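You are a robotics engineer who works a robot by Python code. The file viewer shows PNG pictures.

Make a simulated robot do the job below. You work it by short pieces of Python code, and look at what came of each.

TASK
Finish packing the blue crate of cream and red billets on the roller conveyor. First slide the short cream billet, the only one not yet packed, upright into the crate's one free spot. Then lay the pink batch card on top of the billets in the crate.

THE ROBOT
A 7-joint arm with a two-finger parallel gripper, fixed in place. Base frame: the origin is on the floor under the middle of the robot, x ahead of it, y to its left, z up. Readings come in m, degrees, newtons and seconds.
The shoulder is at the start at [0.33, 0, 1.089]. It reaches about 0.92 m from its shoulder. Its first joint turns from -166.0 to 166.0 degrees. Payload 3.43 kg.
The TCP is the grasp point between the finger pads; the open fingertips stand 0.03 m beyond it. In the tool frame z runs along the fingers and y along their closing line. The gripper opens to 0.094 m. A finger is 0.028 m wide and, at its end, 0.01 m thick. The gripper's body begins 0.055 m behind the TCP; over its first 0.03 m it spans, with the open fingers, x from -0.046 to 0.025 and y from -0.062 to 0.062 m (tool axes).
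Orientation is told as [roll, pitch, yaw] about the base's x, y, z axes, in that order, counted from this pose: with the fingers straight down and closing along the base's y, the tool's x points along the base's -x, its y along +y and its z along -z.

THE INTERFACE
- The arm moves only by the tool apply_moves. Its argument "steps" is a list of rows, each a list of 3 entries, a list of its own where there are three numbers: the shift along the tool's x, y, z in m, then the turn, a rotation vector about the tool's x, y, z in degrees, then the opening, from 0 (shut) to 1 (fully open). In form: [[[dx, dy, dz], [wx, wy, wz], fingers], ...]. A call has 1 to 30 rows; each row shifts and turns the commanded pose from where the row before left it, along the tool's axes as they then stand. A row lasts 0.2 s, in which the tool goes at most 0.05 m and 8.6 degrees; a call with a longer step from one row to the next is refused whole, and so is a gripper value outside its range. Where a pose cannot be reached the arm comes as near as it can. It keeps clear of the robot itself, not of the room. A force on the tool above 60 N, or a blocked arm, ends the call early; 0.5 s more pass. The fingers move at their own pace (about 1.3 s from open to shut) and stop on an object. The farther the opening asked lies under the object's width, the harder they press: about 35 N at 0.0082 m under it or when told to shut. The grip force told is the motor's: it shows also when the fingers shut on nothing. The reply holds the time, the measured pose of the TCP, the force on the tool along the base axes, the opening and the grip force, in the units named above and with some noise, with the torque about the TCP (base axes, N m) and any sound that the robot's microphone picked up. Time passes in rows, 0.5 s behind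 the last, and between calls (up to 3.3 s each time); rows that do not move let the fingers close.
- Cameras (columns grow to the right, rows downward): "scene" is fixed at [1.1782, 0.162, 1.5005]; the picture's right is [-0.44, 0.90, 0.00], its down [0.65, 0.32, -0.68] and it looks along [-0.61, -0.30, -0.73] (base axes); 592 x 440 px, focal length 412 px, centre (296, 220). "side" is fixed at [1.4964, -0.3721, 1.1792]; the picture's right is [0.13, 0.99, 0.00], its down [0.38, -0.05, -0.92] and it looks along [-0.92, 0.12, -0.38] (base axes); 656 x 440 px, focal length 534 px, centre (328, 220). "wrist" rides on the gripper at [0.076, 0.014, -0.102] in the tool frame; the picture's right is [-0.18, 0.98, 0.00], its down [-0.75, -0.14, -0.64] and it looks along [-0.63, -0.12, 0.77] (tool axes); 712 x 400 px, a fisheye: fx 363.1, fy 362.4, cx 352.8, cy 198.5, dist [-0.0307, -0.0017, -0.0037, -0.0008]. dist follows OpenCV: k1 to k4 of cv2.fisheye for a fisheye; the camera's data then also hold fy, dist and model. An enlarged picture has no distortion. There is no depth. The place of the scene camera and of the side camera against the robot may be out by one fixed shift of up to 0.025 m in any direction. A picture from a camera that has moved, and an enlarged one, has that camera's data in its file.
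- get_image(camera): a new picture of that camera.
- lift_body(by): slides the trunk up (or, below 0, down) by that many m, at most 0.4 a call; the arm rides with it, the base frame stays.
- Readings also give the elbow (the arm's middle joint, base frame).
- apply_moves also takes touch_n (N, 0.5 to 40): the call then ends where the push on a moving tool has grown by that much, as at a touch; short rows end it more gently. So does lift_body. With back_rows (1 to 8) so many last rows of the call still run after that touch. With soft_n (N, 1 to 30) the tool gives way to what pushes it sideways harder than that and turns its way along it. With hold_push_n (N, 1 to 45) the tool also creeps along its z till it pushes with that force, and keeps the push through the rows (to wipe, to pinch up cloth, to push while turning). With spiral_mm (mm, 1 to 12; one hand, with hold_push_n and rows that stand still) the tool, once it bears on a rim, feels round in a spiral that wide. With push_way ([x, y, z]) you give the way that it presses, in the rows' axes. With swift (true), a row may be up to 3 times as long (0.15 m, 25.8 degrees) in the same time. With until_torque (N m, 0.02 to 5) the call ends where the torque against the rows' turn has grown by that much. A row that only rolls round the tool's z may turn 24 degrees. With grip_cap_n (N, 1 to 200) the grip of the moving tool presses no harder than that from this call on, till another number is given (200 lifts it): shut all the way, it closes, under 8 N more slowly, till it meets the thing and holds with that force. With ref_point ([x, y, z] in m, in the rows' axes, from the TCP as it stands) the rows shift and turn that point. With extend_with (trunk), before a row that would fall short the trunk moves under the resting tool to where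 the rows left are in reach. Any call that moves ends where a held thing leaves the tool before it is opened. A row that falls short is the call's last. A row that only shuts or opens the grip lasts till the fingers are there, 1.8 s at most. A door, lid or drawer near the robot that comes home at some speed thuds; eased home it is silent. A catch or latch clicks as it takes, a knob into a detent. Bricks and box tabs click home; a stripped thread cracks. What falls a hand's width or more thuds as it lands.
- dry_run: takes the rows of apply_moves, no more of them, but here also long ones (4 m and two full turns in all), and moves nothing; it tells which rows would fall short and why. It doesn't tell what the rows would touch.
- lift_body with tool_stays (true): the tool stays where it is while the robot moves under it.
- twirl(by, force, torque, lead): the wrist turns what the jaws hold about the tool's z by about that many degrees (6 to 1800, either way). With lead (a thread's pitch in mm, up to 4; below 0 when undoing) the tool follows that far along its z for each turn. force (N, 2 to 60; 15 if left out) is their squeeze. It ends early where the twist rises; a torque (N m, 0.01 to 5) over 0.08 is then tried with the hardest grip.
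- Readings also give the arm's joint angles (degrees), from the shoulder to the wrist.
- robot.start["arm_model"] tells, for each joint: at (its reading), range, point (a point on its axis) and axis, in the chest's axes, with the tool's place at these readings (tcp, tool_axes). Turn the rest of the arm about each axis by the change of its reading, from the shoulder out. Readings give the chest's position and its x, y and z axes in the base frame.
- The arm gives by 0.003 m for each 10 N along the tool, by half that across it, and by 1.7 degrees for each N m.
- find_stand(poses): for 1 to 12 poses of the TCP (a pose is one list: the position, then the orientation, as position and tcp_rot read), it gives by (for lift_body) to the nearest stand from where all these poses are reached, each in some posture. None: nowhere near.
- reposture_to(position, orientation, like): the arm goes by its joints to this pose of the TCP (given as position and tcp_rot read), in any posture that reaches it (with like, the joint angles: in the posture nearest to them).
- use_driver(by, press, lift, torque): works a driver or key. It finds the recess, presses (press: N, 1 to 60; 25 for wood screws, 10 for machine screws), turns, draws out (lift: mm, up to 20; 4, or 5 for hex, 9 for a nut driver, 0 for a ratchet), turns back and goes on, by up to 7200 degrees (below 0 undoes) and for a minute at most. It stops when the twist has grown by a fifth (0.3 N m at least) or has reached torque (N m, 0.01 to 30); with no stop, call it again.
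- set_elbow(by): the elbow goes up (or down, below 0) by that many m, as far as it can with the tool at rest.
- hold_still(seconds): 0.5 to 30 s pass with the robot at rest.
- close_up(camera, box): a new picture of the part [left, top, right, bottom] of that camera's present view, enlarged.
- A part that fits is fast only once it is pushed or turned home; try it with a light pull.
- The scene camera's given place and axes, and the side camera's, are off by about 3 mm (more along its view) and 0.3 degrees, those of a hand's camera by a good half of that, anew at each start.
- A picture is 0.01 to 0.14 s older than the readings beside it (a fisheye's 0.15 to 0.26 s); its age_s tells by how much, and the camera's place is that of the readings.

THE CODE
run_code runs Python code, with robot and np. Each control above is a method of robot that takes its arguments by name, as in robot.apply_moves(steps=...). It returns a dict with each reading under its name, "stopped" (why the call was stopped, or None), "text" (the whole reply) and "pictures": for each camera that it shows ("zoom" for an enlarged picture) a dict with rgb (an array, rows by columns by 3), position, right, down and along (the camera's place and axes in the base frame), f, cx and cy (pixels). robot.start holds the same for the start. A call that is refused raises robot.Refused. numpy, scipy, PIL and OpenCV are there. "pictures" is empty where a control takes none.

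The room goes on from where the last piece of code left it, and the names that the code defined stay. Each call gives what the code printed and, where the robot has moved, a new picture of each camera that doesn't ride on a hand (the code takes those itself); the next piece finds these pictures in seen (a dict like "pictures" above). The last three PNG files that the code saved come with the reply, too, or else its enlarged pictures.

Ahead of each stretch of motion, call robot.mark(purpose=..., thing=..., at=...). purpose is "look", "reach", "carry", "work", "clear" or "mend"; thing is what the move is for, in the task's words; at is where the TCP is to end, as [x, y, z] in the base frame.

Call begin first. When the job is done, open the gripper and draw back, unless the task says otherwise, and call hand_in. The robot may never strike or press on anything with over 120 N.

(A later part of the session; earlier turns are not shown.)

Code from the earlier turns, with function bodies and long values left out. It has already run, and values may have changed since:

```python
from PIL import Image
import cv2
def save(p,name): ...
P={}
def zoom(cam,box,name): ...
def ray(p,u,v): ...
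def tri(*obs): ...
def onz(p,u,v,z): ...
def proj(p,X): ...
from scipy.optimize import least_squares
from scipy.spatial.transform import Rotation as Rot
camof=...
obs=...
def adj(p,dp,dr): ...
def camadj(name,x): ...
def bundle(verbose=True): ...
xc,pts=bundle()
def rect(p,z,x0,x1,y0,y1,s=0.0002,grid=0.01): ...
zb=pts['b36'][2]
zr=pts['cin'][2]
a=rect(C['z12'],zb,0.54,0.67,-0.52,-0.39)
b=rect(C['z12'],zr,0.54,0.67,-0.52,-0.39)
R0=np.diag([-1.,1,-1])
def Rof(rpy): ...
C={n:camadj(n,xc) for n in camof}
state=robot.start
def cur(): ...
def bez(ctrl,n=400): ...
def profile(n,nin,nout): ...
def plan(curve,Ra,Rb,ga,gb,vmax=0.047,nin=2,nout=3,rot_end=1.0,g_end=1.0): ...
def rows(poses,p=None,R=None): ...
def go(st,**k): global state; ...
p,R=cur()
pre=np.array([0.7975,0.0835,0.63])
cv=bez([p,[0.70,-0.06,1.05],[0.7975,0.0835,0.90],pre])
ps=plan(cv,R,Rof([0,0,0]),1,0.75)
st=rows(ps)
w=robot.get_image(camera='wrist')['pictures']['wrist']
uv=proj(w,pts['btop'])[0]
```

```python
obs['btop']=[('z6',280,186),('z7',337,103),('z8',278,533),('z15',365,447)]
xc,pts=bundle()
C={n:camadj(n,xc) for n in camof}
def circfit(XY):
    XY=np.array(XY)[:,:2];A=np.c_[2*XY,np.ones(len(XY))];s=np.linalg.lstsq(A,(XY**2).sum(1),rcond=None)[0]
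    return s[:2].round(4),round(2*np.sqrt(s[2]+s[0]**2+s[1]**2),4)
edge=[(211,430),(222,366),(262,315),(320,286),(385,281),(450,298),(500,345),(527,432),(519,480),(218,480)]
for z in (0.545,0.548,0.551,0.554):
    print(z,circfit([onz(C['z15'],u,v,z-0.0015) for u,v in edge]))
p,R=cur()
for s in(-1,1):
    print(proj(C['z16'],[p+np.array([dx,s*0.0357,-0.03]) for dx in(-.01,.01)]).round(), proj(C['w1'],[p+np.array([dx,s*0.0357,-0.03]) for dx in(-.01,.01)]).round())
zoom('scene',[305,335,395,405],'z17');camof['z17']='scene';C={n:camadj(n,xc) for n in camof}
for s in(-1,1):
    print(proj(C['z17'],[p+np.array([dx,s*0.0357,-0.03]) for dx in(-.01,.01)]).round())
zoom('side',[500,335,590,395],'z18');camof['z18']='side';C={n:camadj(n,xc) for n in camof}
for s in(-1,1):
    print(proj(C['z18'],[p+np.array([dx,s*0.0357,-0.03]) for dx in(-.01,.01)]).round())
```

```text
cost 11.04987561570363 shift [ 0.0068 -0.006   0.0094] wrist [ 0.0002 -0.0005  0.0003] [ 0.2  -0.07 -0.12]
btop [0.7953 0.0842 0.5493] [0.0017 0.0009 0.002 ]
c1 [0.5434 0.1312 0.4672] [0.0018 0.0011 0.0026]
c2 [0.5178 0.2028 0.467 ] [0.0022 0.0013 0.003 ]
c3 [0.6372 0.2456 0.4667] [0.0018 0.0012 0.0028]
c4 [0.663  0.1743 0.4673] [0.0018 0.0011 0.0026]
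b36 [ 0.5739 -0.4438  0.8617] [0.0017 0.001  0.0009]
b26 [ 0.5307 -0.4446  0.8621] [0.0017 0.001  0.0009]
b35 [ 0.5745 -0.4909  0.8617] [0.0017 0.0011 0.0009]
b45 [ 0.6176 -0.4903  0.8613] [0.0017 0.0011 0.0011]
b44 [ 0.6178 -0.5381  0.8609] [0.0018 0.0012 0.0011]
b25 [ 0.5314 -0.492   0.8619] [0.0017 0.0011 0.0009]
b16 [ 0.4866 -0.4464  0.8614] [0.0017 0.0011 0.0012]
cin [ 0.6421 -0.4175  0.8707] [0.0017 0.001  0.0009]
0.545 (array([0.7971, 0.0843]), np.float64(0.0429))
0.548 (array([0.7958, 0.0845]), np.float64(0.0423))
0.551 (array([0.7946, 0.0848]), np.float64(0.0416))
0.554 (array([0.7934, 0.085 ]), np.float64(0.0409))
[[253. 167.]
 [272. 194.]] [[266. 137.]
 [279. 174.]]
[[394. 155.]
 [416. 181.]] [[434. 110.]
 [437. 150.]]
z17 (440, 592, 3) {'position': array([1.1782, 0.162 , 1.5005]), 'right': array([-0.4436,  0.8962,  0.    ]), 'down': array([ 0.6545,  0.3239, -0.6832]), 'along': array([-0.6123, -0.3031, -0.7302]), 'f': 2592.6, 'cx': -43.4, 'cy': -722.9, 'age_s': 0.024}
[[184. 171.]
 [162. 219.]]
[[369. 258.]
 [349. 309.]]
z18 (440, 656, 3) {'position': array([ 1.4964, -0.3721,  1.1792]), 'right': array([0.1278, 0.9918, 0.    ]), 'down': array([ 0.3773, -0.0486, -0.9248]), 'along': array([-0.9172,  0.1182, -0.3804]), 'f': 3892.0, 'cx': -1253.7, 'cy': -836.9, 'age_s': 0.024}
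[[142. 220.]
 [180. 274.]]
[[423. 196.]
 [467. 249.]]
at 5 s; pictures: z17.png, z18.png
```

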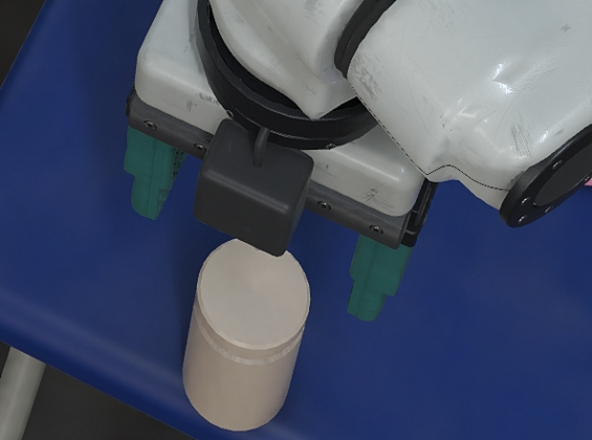

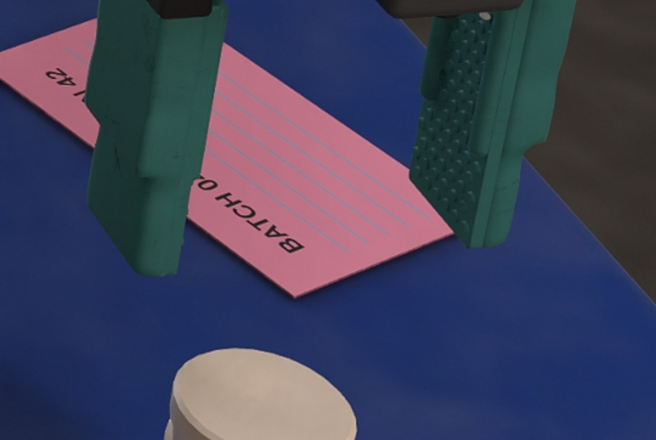

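```python
g=np.array([0.7953,0.0845,0.5665])
robot.mark(purpose='reach',thing='short cream billet',at=g.tolist())
p,R=cur()
ps=plan(bez([p,g]),R,Rof([0,0,0]),0.75,0.62,vmax=0.025,nin=1,nout=2)
st=rows(ps)+[[[0,0,0],[0,0,0],0.0]]
go(st)
w=robot.get_image(camera='wrist')['pictures']['wrist'];save(w,'w2.png');P['w2']=w;camof['w2']='wrist'
zoom('side',[480,365,590,440],'z19');camof['z19']='side'
```

```text
time: 6.9
position: [0.7952, 0.0834, 0.5665]
tcp_rot: [0.0, 0.0, -0.2]
contact_force: [-0.6, 0.0, 0.7]
ft_torque: [0.01, 0.03, -0.01]
finger_gap: 0.0408
gripper_force: 35.4
joint angles: [-56.7, 60.1, 103.7, 74.3, -63.3, -70.6, -25.7]
elbow: [0.5354, 0.2429, 0.8974]
joints allow a turn about the tool's z of: [200.0, -170.0]
trunk travel left (down, up): [-0.284, 0.326]
chest position: [0.3299, 0.0005, 1.0887]
chest axes: [[1.0, 0.0, -0.0002], [0.0, 1.0, -0.0001], [0.0002, 0.0001, 1.0]]
z19 (440, 656, 3) {'position': array([ 1.4964, -0.3721,  1.1792]), 'right': array([0.1278, 0.9918, 0.    ]), 'down': array([ 0.3773, -0.0486, -0.9248]), 'along': array([-0.9172,  0.1182, -0.3804]), 'f': 3132.6, 'cx': -886.4, 'cy': -850.7, 'age_s': 0.014}
at 7 s; pictures: scene, side, w2.png, z19.png
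```

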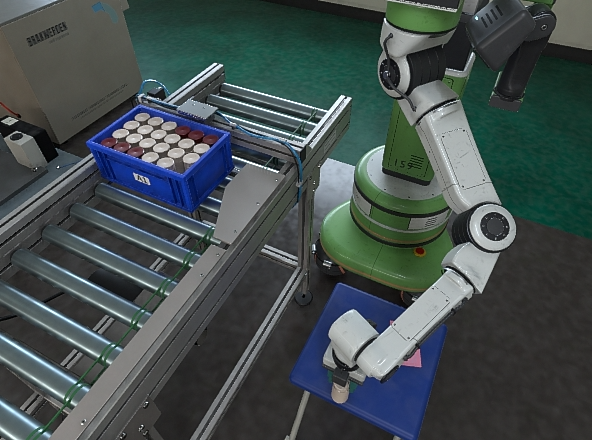

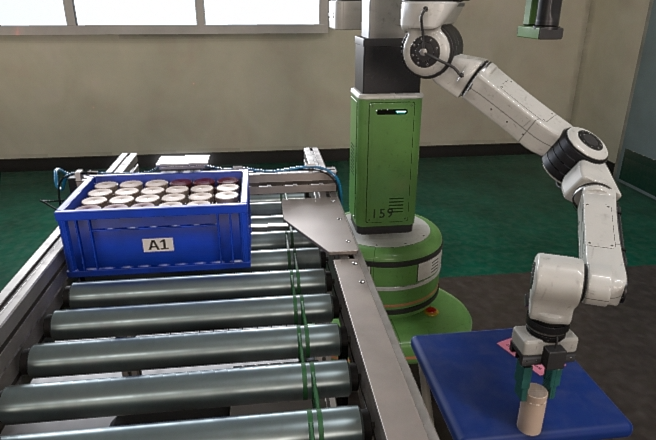

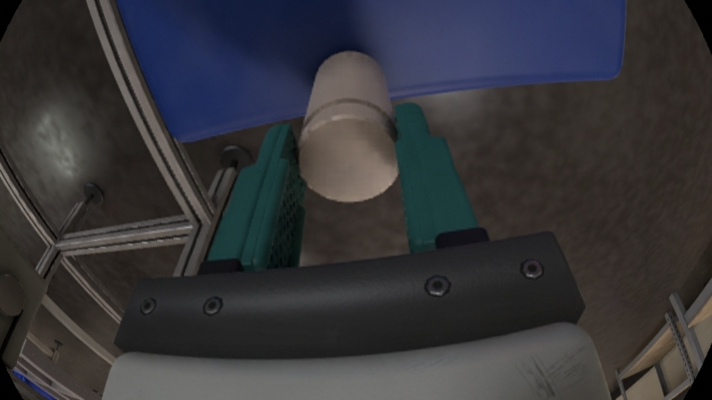

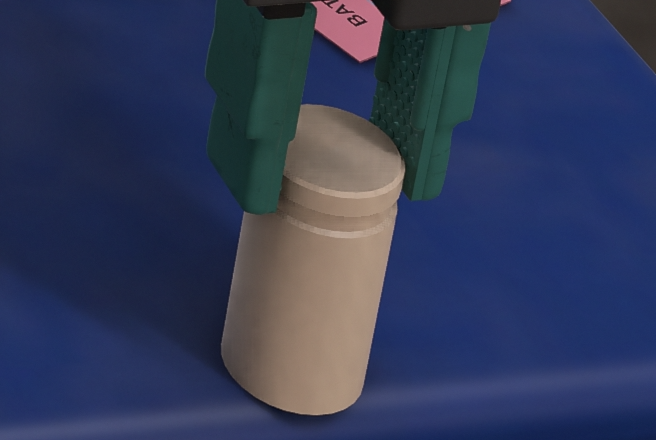

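```python
zoom('wrist',[270,40,430,210],'z20');camof['z20']='wrist';grip_pose=cur()
p,R=cur()
hov=np.array([0.6185,-0.4435,0.988])
cv=bez([p,[0.795,0.083,0.85],[0.77,0.02,1.04],[0.64,-0.36,1.06],[0.6185,-0.4435,1.06],hov])
ps=plan(cv,R,Rof([0,0,0]),0,0,vmax=0.045,nin=3,nout=4)
for q in ps: print(q[0].round(3))
st=rows(ps);print(len(st))
d=robot.dry_run(steps=st+[[[0,0,0.085],[0,0,0],0]])['text'];print(d)
if d.startswith('every row') and len(st)<=29:
    robot.mark(purpose='carry',thing='short cream billet',at=[0.6185,-0.4435,0.903])
    go(st)
    w=robot.get_image(camera='wrist')['pictures']['wrist'];P['w3']=w;camof['w3']='wrist'
    zoom('wrist',[240,0,460,210],'z21');camof['z21']='wrist'
    zoom('side',[160,125,295,215],'z22');camof['z22']='side'
    zoom('scene',[115,95,230,180],'z23');camof['z23']='scene'
```

```text
z20 (712, 712, 3) {'position': array([0.718 , 0.0991, 0.6674]), 'right': array([ 1.872e-01,  9.823e-01, -1.000e-04]), 'down': array([ 0.7534, -0.1435,  0.6418]), 'along': array([ 0.6304, -0.1202, -0.7669]), 'f': 1387.0, 'cx': 368.0, 'cy': 667.2, 'age_s': 0.252}
[0.795 0.083 0.575]
[0.795 0.083 0.595]
[0.795 0.082 0.626]
[0.793 0.079 0.669]
[0.791 0.073 0.712]
[0.788 0.063 0.754]
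[0.783 0.05  0.795]
[0.776 0.032 0.833]
[0.769 0.009 0.869]
[ 0.759 -0.017  0.902]
[ 0.749 -0.048  0.931]
[ 0.737 -0.081  0.956]
[ 0.725 -0.117  0.977]
[ 0.712 -0.154  0.995]
[ 0.699 -0.192  1.01 ]
[ 0.686 -0.232  1.022]
[ 0.673 -0.272  1.03 ]
[ 0.66  -0.313  1.036]
[ 0.646 -0.354  1.038]
[ 0.633 -0.395  1.035]
[ 0.624 -0.425  1.024]
[ 0.619 -0.44   1.007]
[ 0.619 -0.443  0.993]
[ 0.618 -0.444  0.988]
24
every row is in reach
time: 12.2
position: [0.6199, -0.4434, 0.987]
tcp_rot: [0.1, 0.0, 0.3]
contact_force: [0.6, -0.1, -1.2]
ft_torque: [-0.02, -0.01, 0.0]
finger_gap: 0.0408
gripper_force: 35.4
joint angles: [13.2, 100.1, 86.3, 81.3, -99.4, -95.2, -95.5]
elbow: [0.6793, -0.1194, 1.1567]
joints allow a turn about the tool's z of: [260.0, -80.0]
trunk travel left (down, up): [-0.284, 0.326]
chest position: [0.3299, 0.0003, 1.0887]
chest axes: [[1.0, -0.0001, -0.0002], [0.0001, 1.0, 0.0001], [0.0002, -0.0001, 1.0]]
z21 (712, 712, 3) {'position': array([ 0.5419, -0.4282,  1.0899]), 'right': array([0.1792, 0.9838, 0.0016]), 'down': array([ 0.7541, -0.1384,  0.642 ]), 'along': array([ 0.6319, -0.1139, -0.7666]), 'f': 999.8, 'cx': 365.7, 'cy': 661.6, 'age_s': 0.234}
z22 (440, 656, 3) {'position': array([ 1.4964, -0.3721,  1.1792]), 'right': array([0.1278, 0.9918, 0.    ]), 'down': array([ 0.3773, -0.0486, -0.9248]), 'along': array([-0.9172,  0.1182, -0.3804]), 'f': 2594.7, 'cx': 816.4, 'cy': 463.0, 'age_s': 0.029}
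z23 (440, 592, 3) {'position': array([1.1782, 0.162 , 1.5005]), 'right': array([-0.4436,  0.8962,  0.    ]), 'down': array([ 0.6545,  0.3239, -0.6832]), 'along': array([-0.6123, -0.3031, -0.7302]), 'f': 2123.3, 'cx': 931.8, 'cy': 644.7, 'age_s': 0.028}
at 12 s; pictures: scene, side, z21.png, z22.png, z23.png
```

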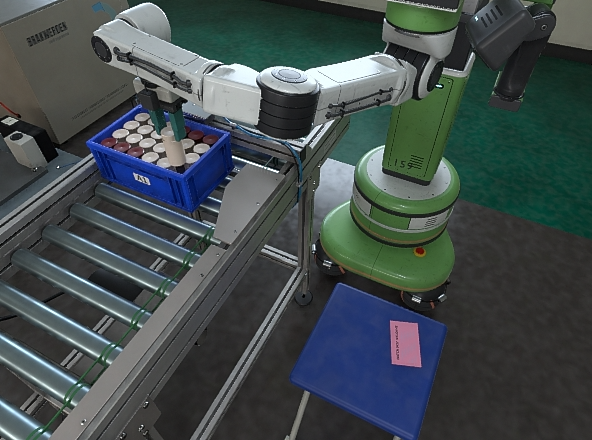

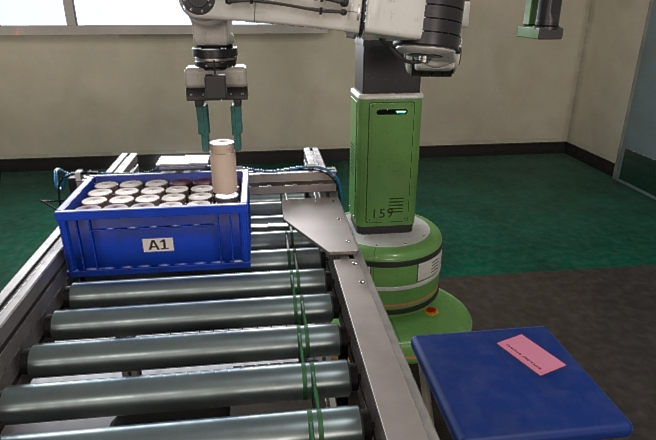

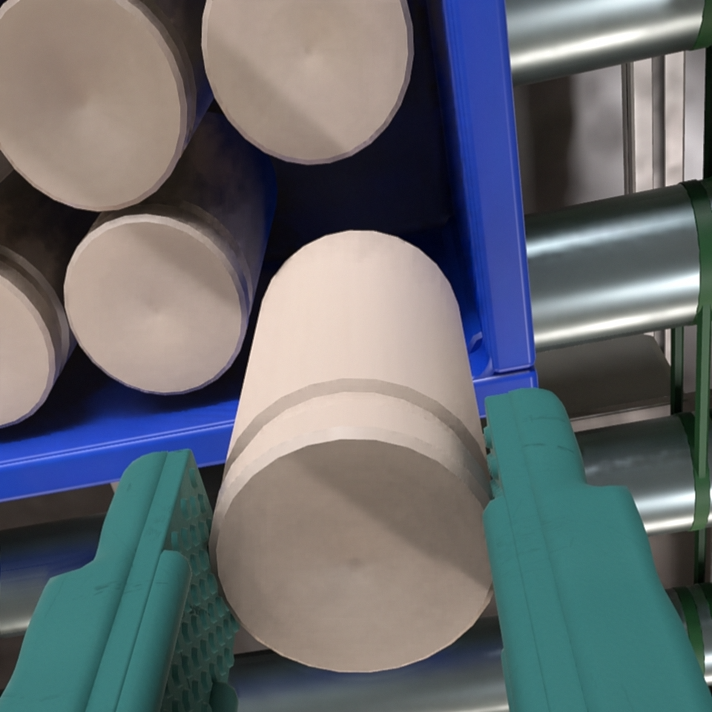

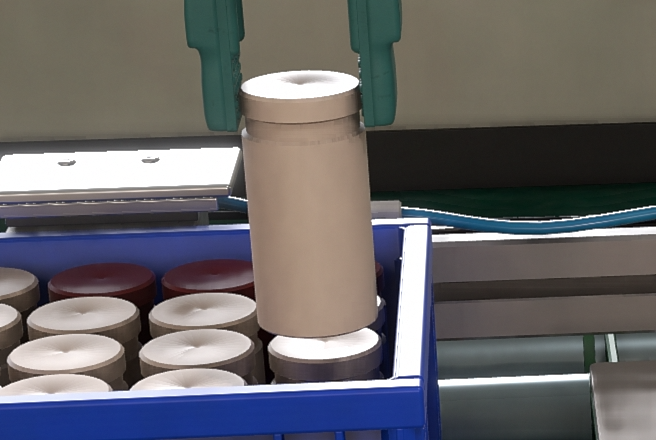

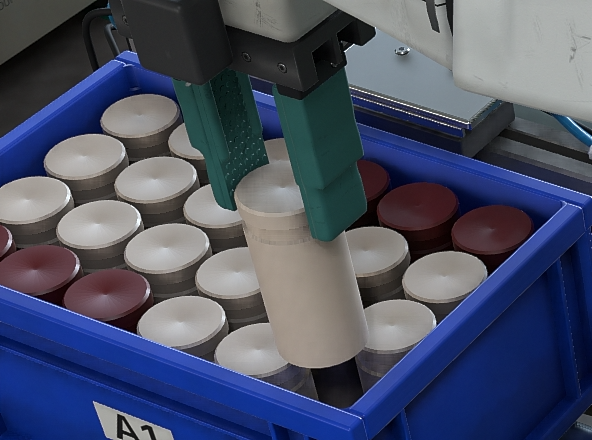

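```python
obs['b36'].append(('z21',310,55));obs['b35'].append(('z21',82,102));obs['b45'].append(('z21',156,308))
obs['held']=[('z21',355,563),('z22',300,84)]
xc,pts=bundle()
C={n:camadj(n,xc) for n in camof}
# foot circle of the held billet
foot={'z21':[(355,230),(325,235),(295,252),(385,233),(415,246),(440,268),(275,275)],'z22':[(262,329),(285,335),(315,337),(345,334),(370,326)],'z23':[(282,358),(300,366),(320,368),(345,362),(362,349)]}
def rf(x):
    return [np.linalg.norm(onz(C[n],u,v,x[2])[:2]-x[:2])-0.0207 for n in foot for u,v in foot[n]]
s=least_squares(rf,[0.62,-0.443,0.888]);print('foot',s.x.round(4),np.round(s.fun,4))
a=rect(C['z21'],pts['b36'][2],0.54,0.67,-0.52,-0.39);b=rect(C['z21'],pts['cin'][2],0.54,0.67,-0.52,-0.39)
for im in(a,b): cv2.circle(im,(int((s.x[1]+0.52)/0.0002),int((s.x[0]-0.54)/0.0002)),105,(255,0,0),1)
Image.fromarray(np.hstack([a,b])).save('r.png')
```

```text
cost 21.234892234003862 shift [ 0.0085 -0.0075  0.0095] wrist [ 0.0011 -0.0001 -0.0005] [ 0.44 -0.36  0.04]
btop [0.7955 0.0843 0.547 ] [0.0016 0.0009 0.0017]
c1 [0.5426 0.1323 0.4645] [0.0018 0.0011 0.0022]
c2 [0.5172 0.2041 0.4643] [0.0022 0.0013 0.0027]
c3 [0.6373 0.2466 0.4641] [0.0018 0.0011 0.0024]
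c4 [0.6629 0.1751 0.4647] [0.0018 0.0011 0.0023]
b36 [ 0.5722 -0.4445  0.8607] [0.0015 0.0009 0.0008]
b26 [ 0.5288 -0.4451  0.8611] [0.0015 0.0009 0.0008]
b35 [ 0.5722 -0.4919  0.8606] [0.0015 0.0009 0.0008]
b45 [ 0.6155 -0.491   0.8603] [0.0015 0.0009 0.001 ]
b44 [ 0.6158 -0.5393  0.8598] [0.0016 0.001  0.001 ]
b25 [ 0.5292 -0.4928  0.8609] [0.0016 0.0009 0.0009]
b16 [ 0.4844 -0.4467  0.8603] [0.0016 0.001  0.0011]
cin [ 0.6407 -0.4182  0.8697] [0.0016 0.0009 0.0008]
held [ 0.62   -0.4435  0.9709] [0.0016 0.0008 0.0009]
foot [ 0.6197 -0.4432  0.8864] [-0.      0.0002  0.0003 -0.0001 -0.0001 -0.      0.0003  0.0004 -0.0008
 -0.0004  0.0004  0.0009  0.0006 -0.0002  0.0001  0.0002 -0.0004]
at 12 s; pictures: r.png
```

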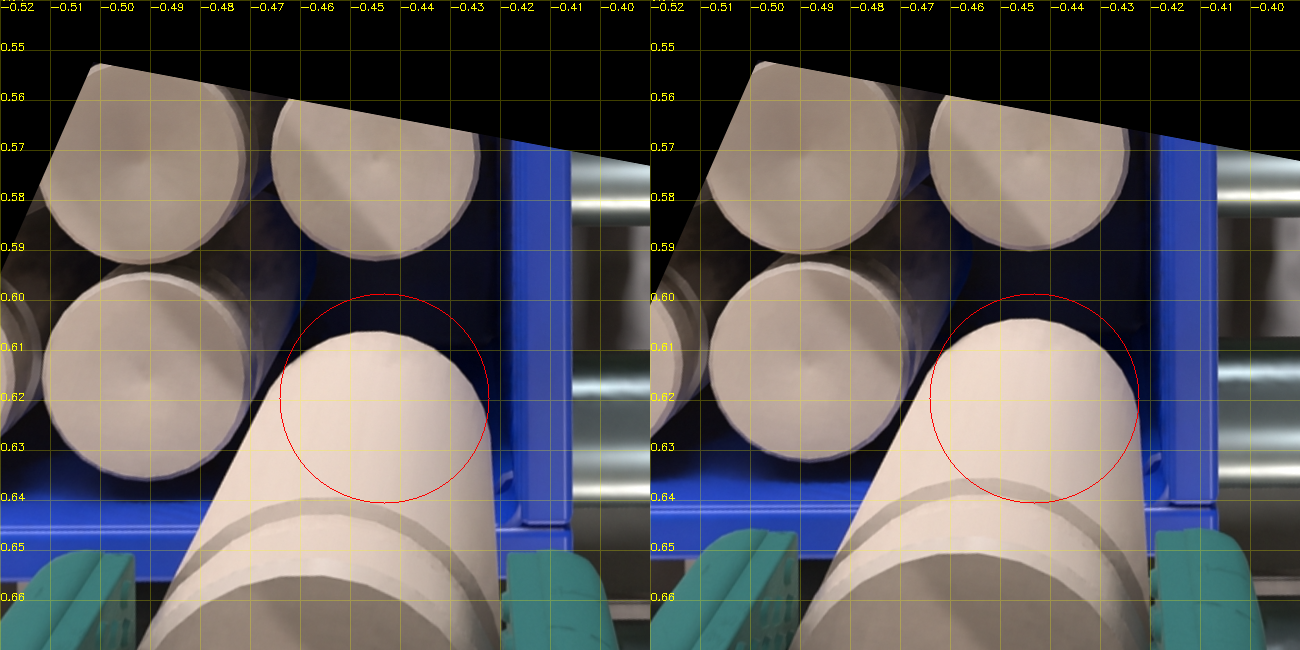

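```python
p,R=cur()
t=p+np.array([-0.0036,-0.001,-0.0845])
robot.mark(purpose='carry',thing='short cream billet',at=t.round(4).tolist())
Rv=Rof([0.05,0,0.15])
ps=[(p+np.array([-0.002,-0.0006,-0.003]),Rv,0),(p+np.array([-0.0036,-0.001,-0.0075]),Rv,0)]
ps+=[(np.array([t[0],t[1],z]),Rv,0) for z in np.linspace(p[2]-0.0075,t[2],17)[1:]]
go(rows(ps,p,Rv),touch_n=5)
zoom('wrist',[240,30,460,240],'z24')
zoom('side',[170,160,275,230],'z25')
zoom('scene',[130,120,230,195],'z26')
```

```text
time: 16.2
position: [0.6168, -0.4449, 0.9028]
tcp_rot: [0.1, 0.0, 0.3]
contact_force: [0.8, -0.6, -1.4]
ft_torque: [-0.02, 0.02, -0.01]
finger_gap: 0.0408
gripper_force: 35.0
joint angles: [13.2, 93.9, 91.9, 83.6, -94.0, -88.6, -97.0]
elbow: [0.6828, -0.1232, 1.1136]
joints allow a turn about the tool's z of: [260.0, -70.0]
trunk travel left (down, up): [-0.284, 0.326]
chest position: [0.33, 0.0003, 1.089]
chest axes: [[1.0, 0.0, -0.0003], [0.0, 1.0, 0.0001], [0.0003, -0.0001, 1.0]]
z24 (712, 712, 3) {'position': array([ 0.5385, -0.43  ,  1.005 ]), 'right': array([0.1791, 0.9838, 0.0025]), 'down': array([ 0.7537, -0.1389,  0.6423]), 'along': array([ 0.6323, -0.1131, -0.7664]), 'f': 1038.9, 'cx': 365.6, 'cy': 567.5, 'age_s': 0.249}
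z25 (440, 656, 3) {'position': array([ 1.4964, -0.3721,  1.1792]), 'right': array([0.1278, 0.9918, 0.    ]), 'down': array([ 0.3773, -0.0486, -0.9248]), 'along': array([-0.9172,  0.1182, -0.3804]), 'f': 3336.0, 'cx': 987.1, 'cy': 376.2, 'age_s': 0.044}
z26 (440, 592, 3) {'position': array([1.1782, 0.162 , 1.5005]), 'right': array([-0.4436,  0.8962,  0.    ]), 'down': array([ 0.6545,  0.3239, -0.6832]), 'along': array([-0.6123, -0.3031, -0.7302]), 'f': 2419.8, 'cx': 976.5, 'cy': 586.7, 'age_s': 0.044}
at 16 s; pictures: scene, side, z24.png, z25.png, z26.png
```

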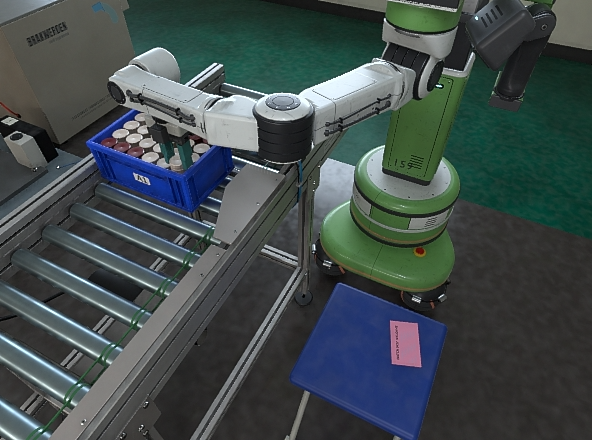

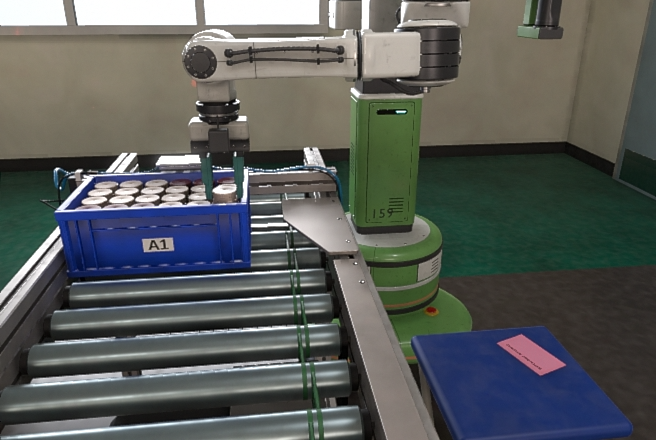

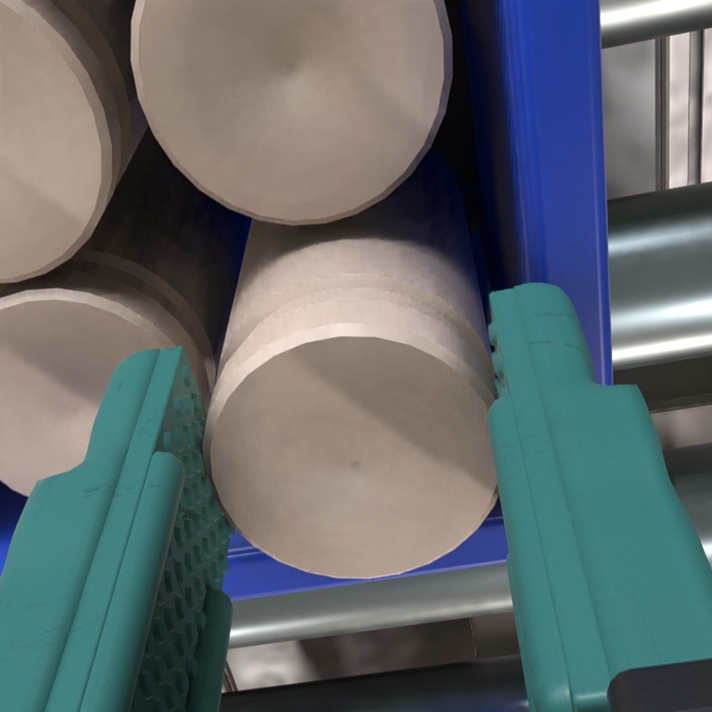

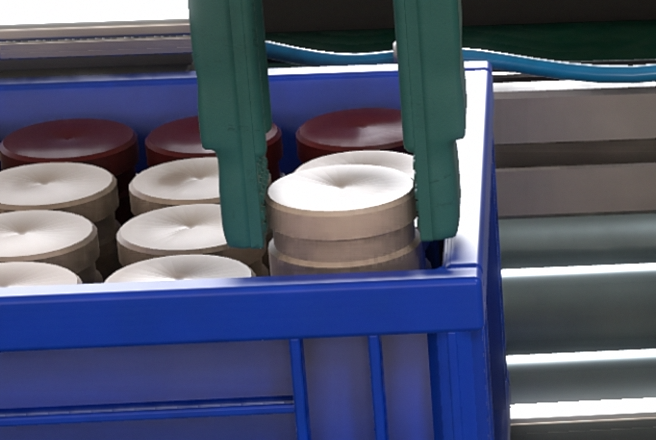

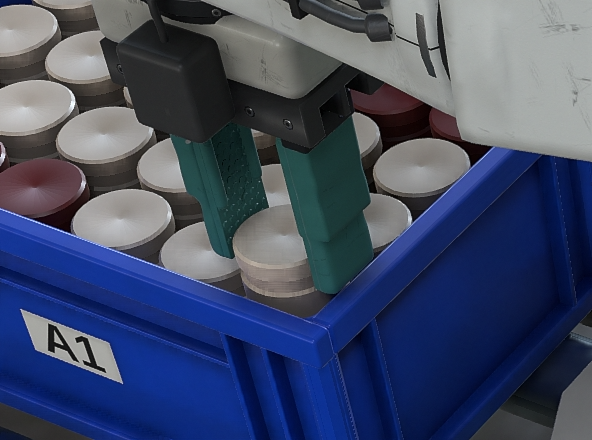

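```python
p,R=cur()
robot.mark(purpose='clear',thing='short cream billet',at=p.round(4).tolist())
go([[[0,0,0],[0,0,0],0.55]])
zoom('wrist',[240,0,460,210],'z27');camof['z27']='wrist'
zoom('scene',[130,120,230,195],'z28');camof['z28']='scene'
zoom('side',[525,350,575,383],'z29');camof['z29']='side'
```

```text
time: 17.0
position: [0.6162, -0.4457, 0.9035]
tcp_rot: [0.1, 0.0, 0.3]
contact_force: [-0.1, -0.6, -0.3]
mean force: [0.43, -0.13, -0.79]
ft_torque: [0.01, -0.02, 0.03]
finger_gap: 0.0519
gripper_force: 0.0
joint angles: [13.3, 93.9, 91.8, 83.6, -94.1, -88.7, -97.1]
elbow: [0.6812, -0.12, 1.1136]
joints allow a turn about the tool's z of: [260.0, -70.0]
trunk travel left (down, up): [-0.284, 0.326]
chest position: [0.3299, 0.0003, 1.0891]
chest axes: [[1.0, 0.0, -0.0002], [0.0, 1.0, 0.0001], [0.0002, -0.0001, 1.0]]
z27 (712, 712, 3) {'position': array([ 0.5377, -0.4304,  1.0044]), 'right': array([0.1784, 0.9839, 0.0035]), 'down': array([ 0.7547, -0.1392,  0.6411]), 'along': array([ 0.6313, -0.1117, -0.7675]), 'f': 999.8, 'cx': 365.7, 'cy': 661.6, 'age_s': 0.249}
z28 (440, 592, 3) {'position': array([1.1782, 0.162 , 1.5005]), 'right': array([-0.4436,  0.8962,  0.    ]), 'down': array([ 0.6545,  0.3239, -0.6832]), 'along': array([-0.6123, -0.3031, -0.7302]), 'f': 2419.8, 'cx': 976.5, 'cy': 586.7, 'age_s': 0.043}
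z29 (440, 656, 3) {'position': array([ 1.4964, -0.3721,  1.1792]), 'right': array([0.1278, 0.9918, 0.    ]), 'down': array([ 0.3773, -0.0486, -0.9248]), 'along': array([-0.9172,  0.1182, -0.3804]), 'f': 7005.6, 'cx': -2584.6, 'cy': -1702.1, 'age_s': 0.044}
at 17 s; pictures: scene, side, z27.png, z28.png, z29.png
```

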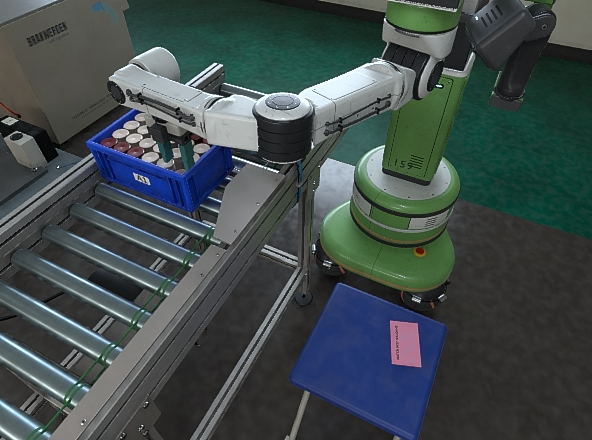

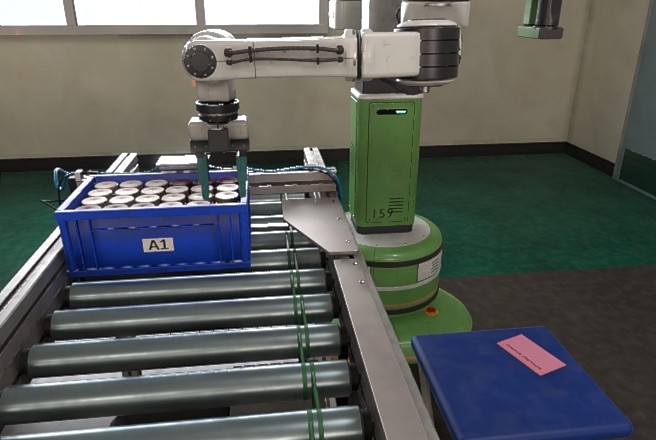

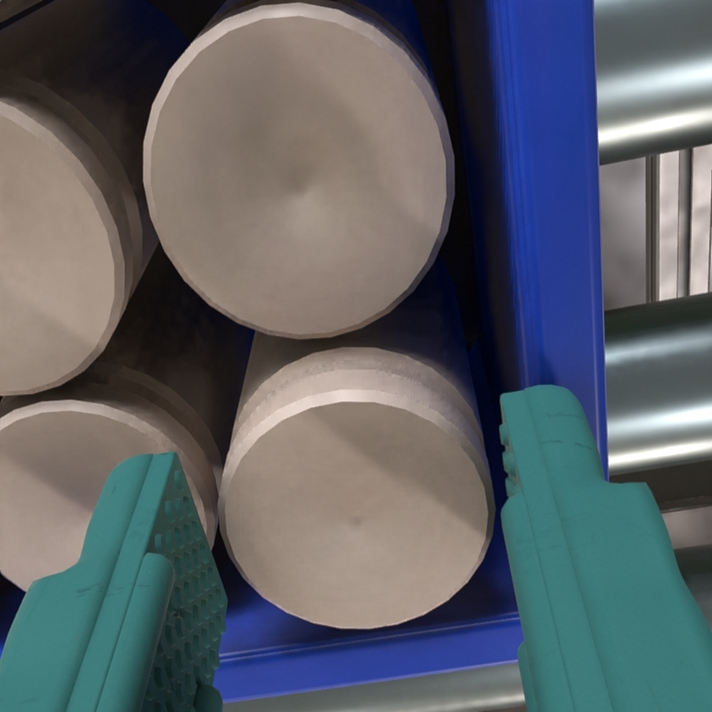

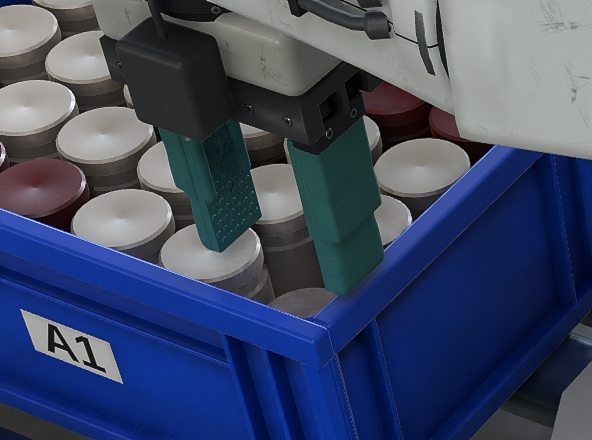

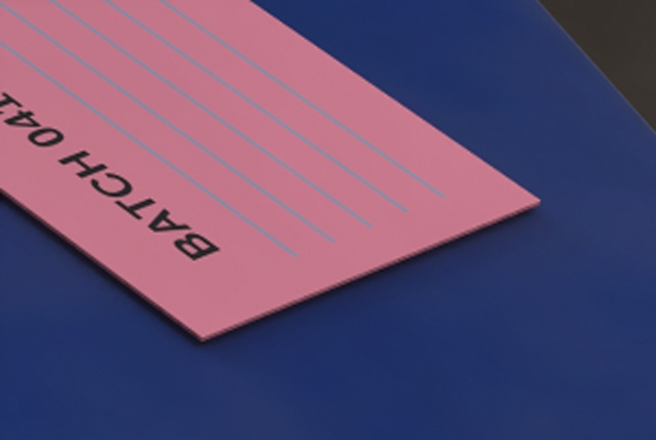

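```python
C={n:camadj(n,xc) for n in camof}
e=[(218,505),(226,460),(270,410),(340,388),(400,393),(455,425),(485,465),(495,510),(486,560)]
e2=[(143,165),(155,100),(200,35),(290,2),(380,25),(440,105),(455,180),(440,255),(390,315),(300,339),(210,312),(160,245)]
for z in (0.83,0.835,0.84,0.845): print(z,circfit([onz(C['z27'],u,v,z-0.0015) for u,v in e]))
for z in (0.858,0.861,0.864): print(z,circfit([onz(C['z27'],u,v,z-0.0015) for u,v in e2]))
cc=np.array([pts[k] for k in('c1','c2','c3','c4')]);print(cc.mean(0),np.linalg.norm(cc-np.roll(cc,-1,0),axis=1))
d=(cc[3]-cc[0]+cc[2]-cc[1])/2;print(np.degrees(np.arctan2(d[1],d[0])))
zoom('side',[190,170,255,213],'z30')
zoom('wrist',[255,85,455,185],'z31')
```

```text
0.83 (array([ 0.6426, -0.451 ]), np.float64(0.0571))
0.835 (array([ 0.6396, -0.4504]), np.float64(0.0555))
0.84 (array([ 0.6366, -0.4497]), np.float64(0.0539))
0.845 (array([ 0.6337, -0.4491]), np.float64(0.0522))
0.858 (array([ 0.5724, -0.4452]), np.float64(0.0433))
0.861 (array([ 0.5717, -0.4448]), np.float64(0.0424))
0.864 (array([ 0.571 , -0.4445]), np.float64(0.0416))
[0.59001438 0.18950605 0.46439528] [0.07619875 0.12741872 0.07601539 0.12769597]
19.54910364064993
z30 (440, 656, 3) {'position': array([ 1.4964, -0.3721,  1.1792]), 'right': array([0.1278, 0.9918, 0.    ]), 'down': array([ 0.3773, -0.0486, -0.9248]), 'along': array([-0.9172,  0.1182, -0.3804]), 'f': 5388.9, 'cx': 1392.7, 'cy': 507.6, 'age_s': 0.044}
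z31 (712, 712, 3) {'position': array([ 0.5377, -0.4304,  1.0044]), 'right': array([0.1784, 0.9839, 0.0035]), 'down': array([ 0.7547, -0.1392,  0.6411]), 'along': array([ 0.6313, -0.1117, -0.7675]), 'f': 1210.0, 'cx': 347.5, 'cy': 581.0, 'age_s': 0.249}
at 17 s; pictures: z30.png, z31.png
```

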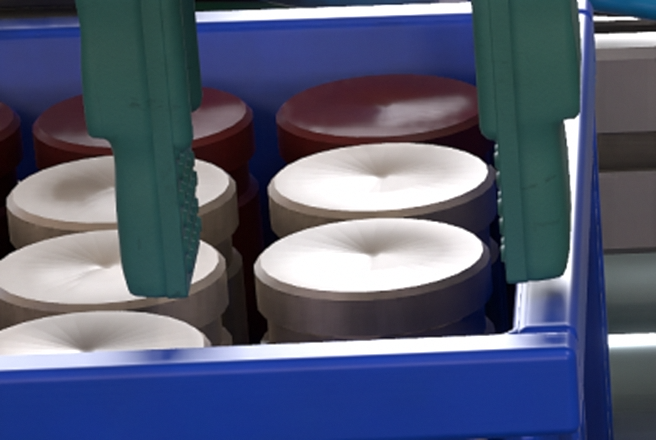

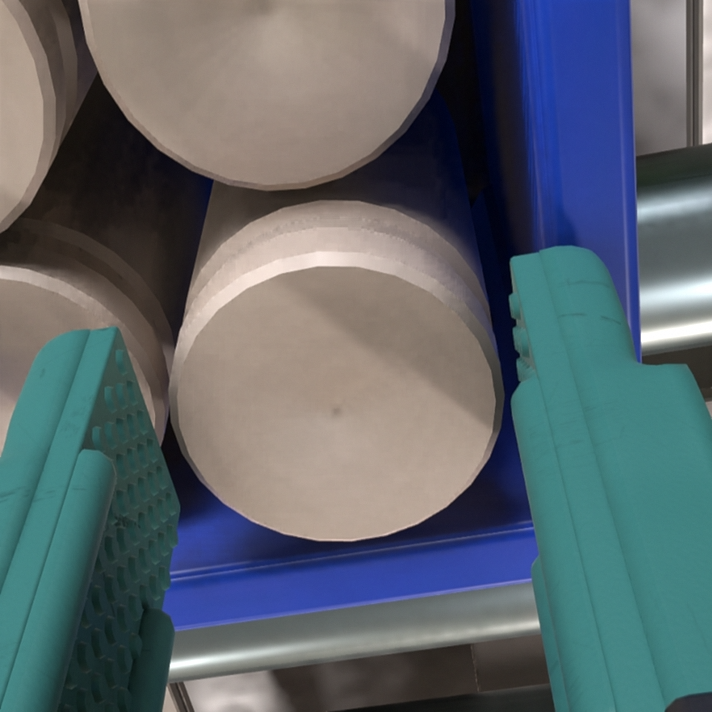

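```python
p,R=cur()
t=p+np.array([0,0.005,0.065])
robot.mark(purpose='clear',thing='short cream billet',at=t.round(4).tolist())
go(rows(plan(bez([p,p+[0,0,0.04],t]),R,R,0.55,0.65,vmax=0.035,nin=1,nout=1)))
zoom('wrist',[240,0,460,210],'z32');camof['z32']='wrist'
zoom('scene',[130,120,230,195],'z33');camof['z33']='scene'
p,R=cur()
cen=np.array([0.5905,0.189,0.466])
pre=np.array([cen[0],cen[1],0.545])
cv=bez([p,[0.62,-0.40,1.03],[0.68,-0.05,1.02],[0.64,0.17,0.90],[cen[0],cen[1],0.72],pre])
ps=plan(cv,R,Rof([0,0,19.55]),0.65,1,nin=2,nout=3,rot_end=0.85,g_end=0.6)
for q in ps: print(q[0].round(3))
st=rows(ps);print(len(st))
print(robot.dry_run(steps=st+[[[0,0,0.055],[0,0,0],1]])['text'])
```

```text
time: 18.2
position: [0.614, -0.4383, 0.9675]
tcp_rot: [0.0, 0.0, 0.3]
contact_force: [-0.3, 0.5, -0.6]
ft_torque: [-0.01, 0.02, 0.01]
finger_gap: 0.0616
gripper_force: 0.0
joint angles: [12.4, 99.1, 87.7, 83.6, -98.8, -93.2, -96.7]
elbow: [0.6828, -0.1147, 1.1497]
joints allow a turn about the tool's z of: [260.0, -80.0]
trunk travel left (down, up): [-0.284, 0.326]
chest position: [0.3299, 0.0003, 1.0891]
chest axes: [[1.0, 0.0, -0.0002], [0.0, 1.0, 0.0], [0.0002, 0.0, 1.0]]
z32 (712, 712, 3) {'position': array([ 0.5388, -0.4241,  1.0706]), 'right': array([ 0.1788,  0.9839, -0.0011]), 'down': array([ 0.7539, -0.1363,  0.6426]), 'along': array([ 0.6322, -0.1157, -0.7661]), 'f': 999.8, 'cx': 365.7, 'cy': 661.6, 'age_s': 0.248}
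z33 (440, 592, 3) {'position': array([1.1782, 0.162 , 1.5005]), 'right': array([-0.4436,  0.8962,  0.    ]), 'down': array([ 0.6545,  0.3239, -0.6832]), 'along': array([-0.6123, -0.3031, -0.7302]), 'f': 2419.8, 'cx': 976.5, 'cy': 586.7, 'age_s': 0.043}
[ 0.615 -0.43   0.976]
[ 0.619 -0.405  0.988]
[ 0.625 -0.361  0.996]
[ 0.63  -0.317  0.999]
[ 0.634 -0.272  0.997]
[ 0.638 -0.227  0.993]
[ 0.64  -0.183  0.985]
[ 0.642 -0.139  0.975]
[ 0.642 -0.096  0.962]
[ 0.642 -0.054  0.946]
[ 0.64  -0.014  0.927]
[0.637 0.025 0.904]
[0.633 0.061 0.877]
[0.628 0.093 0.847]
[0.622 0.122 0.812]
[0.615 0.145 0.775]
[0.608 0.163 0.734]
[0.602 0.176 0.691]
[0.596 0.184 0.647]
[0.592 0.188 0.603]
[0.591 0.189 0.571]
[0.591 0.189 0.551]
[0.59  0.189 0.545]
23
every row is in reach
at 18 s; pictures: scene, side, z32.png, z33.png
```

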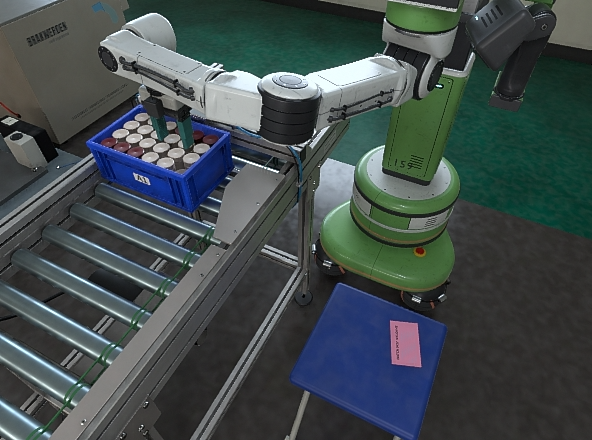

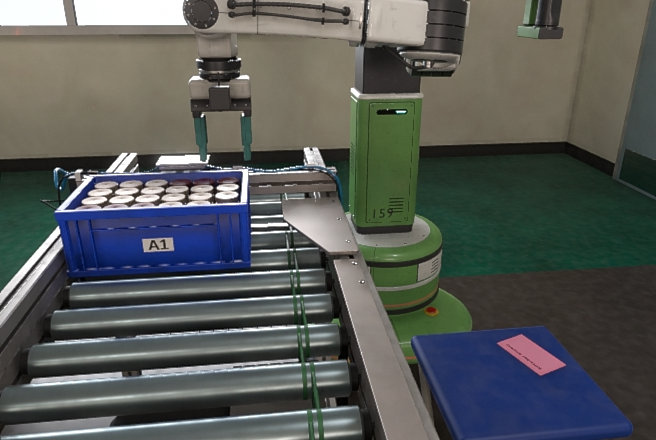

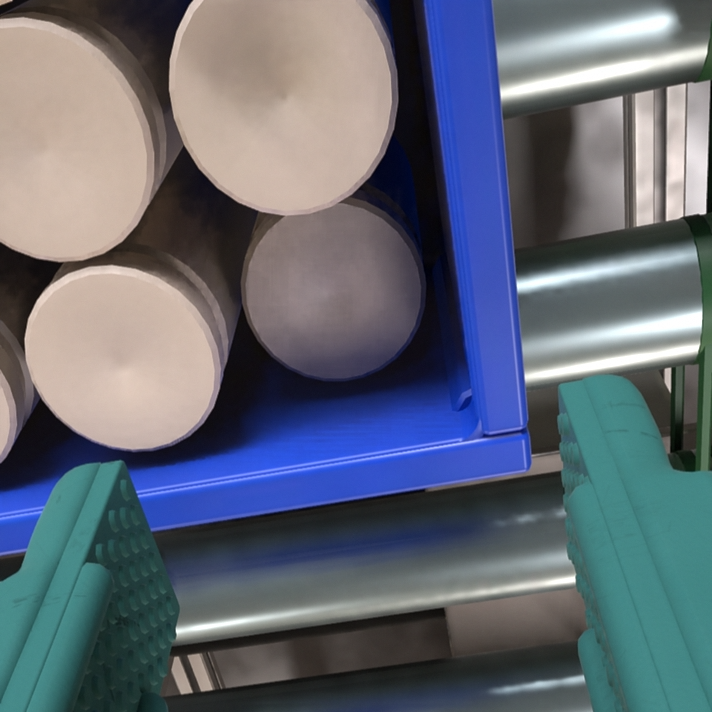

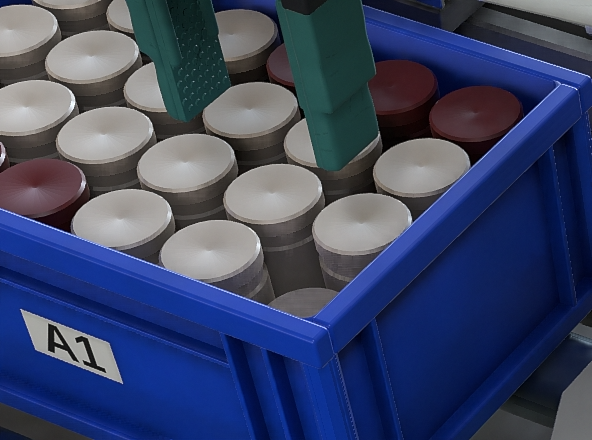

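```python
C={n:camadj(n,xc) for n in camof}
e=[(243,290),(252,245),(255,335),(290,370),(335,381),(385,365),(415,330),(426,285),(415,245),(390,215)]
for z in (0.83,0.835,0.84,0.845): print(z,circfit([onz(C['z32'],u,v,z-0.0015) for u,v in e]))
robot.mark(purpose='reach',thing='pink batch card',at=[0.5905,0.189,0.496])
go(st)
w=robot.get_image(camera='wrist')['pictures']['wrist'];save(w,'w4.png');P['w4']=w;camof['w4']='wrist'
zoom('wrist',[235,0,465,200],'z34');camof['z34']='wrist'
zoom('side',[480,305,590,379],'z35');camof['z35']='side'
```

```text
0.83 (array([ 0.6206, -0.4474]), np.float64(0.0443))
0.835 (array([ 0.6189, -0.4469]), np.float64(0.0434))
0.84 (array([ 0.6172, -0.4464]), np.float64(0.0425))
0.845 (array([ 0.6155, -0.4459]), np.float64(0.0416))
time: 23.6
position: [0.5952, 0.1891, 0.544]
tcp_rot: [0.0, 0.0, 19.3]
contact_force: [-0.1, 0.4, -0.1]
ft_torque: [0.0, -0.03, 0.01]
finger_gap: 0.0935
gripper_force: 0.1
joint angles: [-97.5, 60.1, 120.9, 99.8, -52.7, -69.3, -37.0]
elbow: [0.3206, 0.3152, 0.8852]
joints allow a turn about the tool's z of: [230.0, -180.0]
trunk travel left (down, up): [-0.284, 0.326]
chest position: [0.3303, 0.0008, 1.0889]
chest axes: [[1.0, 0.0, -0.0001], [0.0, 1.0, -0.0001], [0.0001, 0.0001, 1.0]]
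z34 (712, 712, 3) {'position': array([0.5179, 0.1784, 0.6475]), 'right': array([-1.504e-01,  9.886e-01,  1.000e-04]), 'down': array([0.7581, 0.1153, 0.6419]), 'along': array([ 0.6346,  0.0966, -0.7668]), 'f': 953.1, 'cx': 365.2, 'cy': 662.3, 'age_s': 0.25}
z35 (440, 656, 3) {'position': array([ 1.4964, -0.3721,  1.1792]), 'right': array([0.1278, 0.9918, 0.    ]), 'down': array([ 0.3773, -0.0486, -0.9248]), 'along': array([-0.9172,  0.1182, -0.3804]), 'f': 3174.9, 'cx': -902.8, 'cy': -505.4, 'age_s': 0.045}
at 24 s; pictures: scene, side, w4.png, z34.png, z35.png
```

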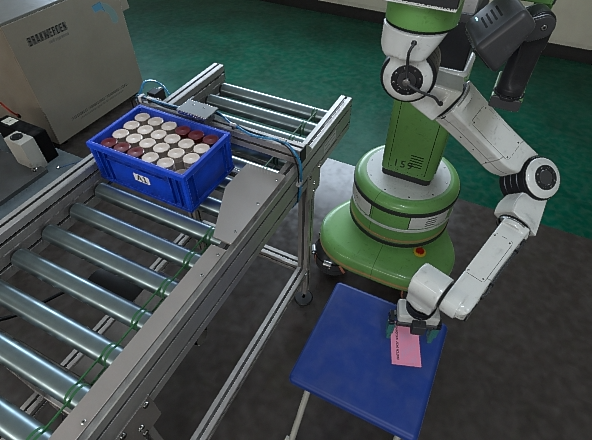

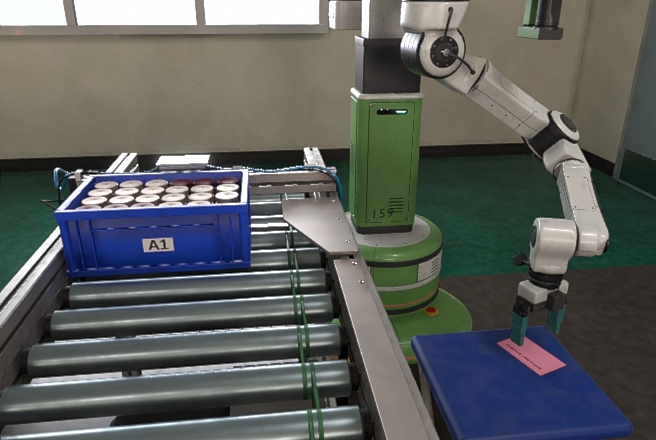

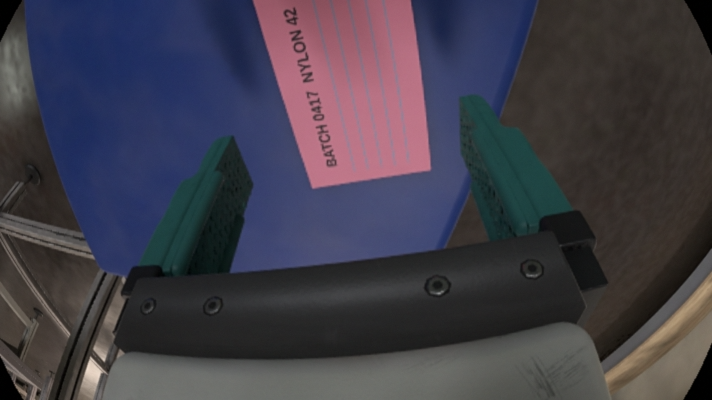

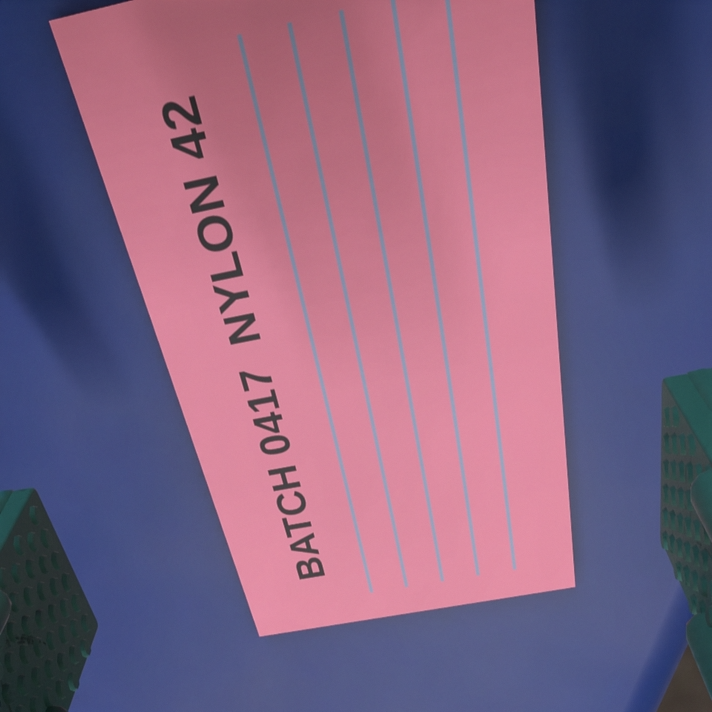

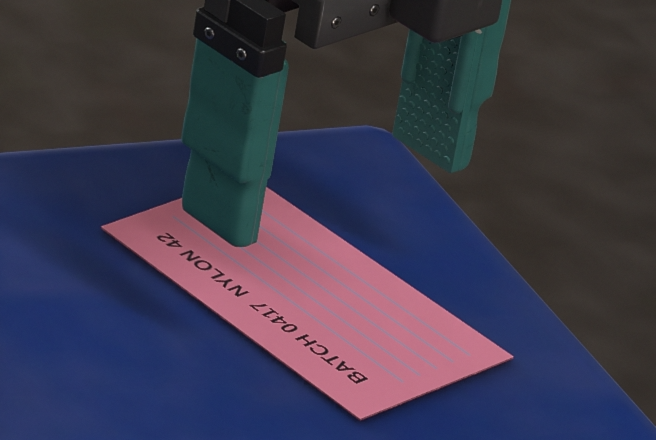

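```python
C={n:camadj(n,xc) for n in camof}
for cam in (P['z34'],C['z34']):
  for z in (0.463,0.466,0.469):
    a=onz(cam,49,21,z);b=onz(cam,260,636,z);c=onz(cam,575,587,z);e=onz(cam,534,0,z)
    print(z,((a+c)/2).round(4),np.linalg.norm(a-b).round(4),np.linalg.norm(b-c).round(4),np.degrees(np.arctan2(*(b-a)[[1,0]])).round(2),np.degrees(np.arctan2(*(c-e)[[1,0]])).round(2))
rr=[robot.get_image(camera='wrist') for i in range(6)]
print(rr[0].keys())
for r in rr: print(r.get('position'),r.get('tcp_rot'),r['pictures']['wrist']['position'],r['pictures']['wrist']['right'])
p,R=cur();print(p+R@np.array([0.076,0.014,-0.102]))
```

```text
0.463 [0.5924 0.1891 0.463 ] 0.1291 0.0771 19.87 19.87
0.466 [0.5912 0.1889 0.466 ] 0.127 0.0758 19.87 19.87
0.469 [0.59   0.1887 0.469 ] 0.1249 0.0746 19.87 19.87
0.463 [0.5903 0.1885 0.463 ] 0.1285 0.0768 19.74 19.55
0.466 [0.5892 0.1884 0.466 ] 0.1265 0.0755 19.74 19.55
0.469 [0.588  0.1882 0.469 ] 0.1244 0.0743 19.74 19.55
dict_keys(['stopped', 'text', 'taken', 'pictures'])
None None [0.5179 0.1784 0.6475] [-1.504e-01  9.886e-01  1.000e-04]
None None [0.5179 0.1784 0.6475] [-1.504e-01  9.886e-01  1.000e-04]
None None [0.5179 0.1784 0.6475] [-1.504e-01  9.886e-01  1.000e-04]
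None None [0.5179 0.1784 0.6475] [-1.504e-01  9.886e-01  1.000e-04]
None None [0.5179 0.1784 0.6475] [-1.504e-01  9.886e-01  1.000e-04]
None None [0.5179 0.1784 0.6475] [-1.504e-01  9.886e-01  1.000e-04]
[0.51884393 0.17719412 0.646     ]
at 24 s; pictures: none, as the robot has not moved
```

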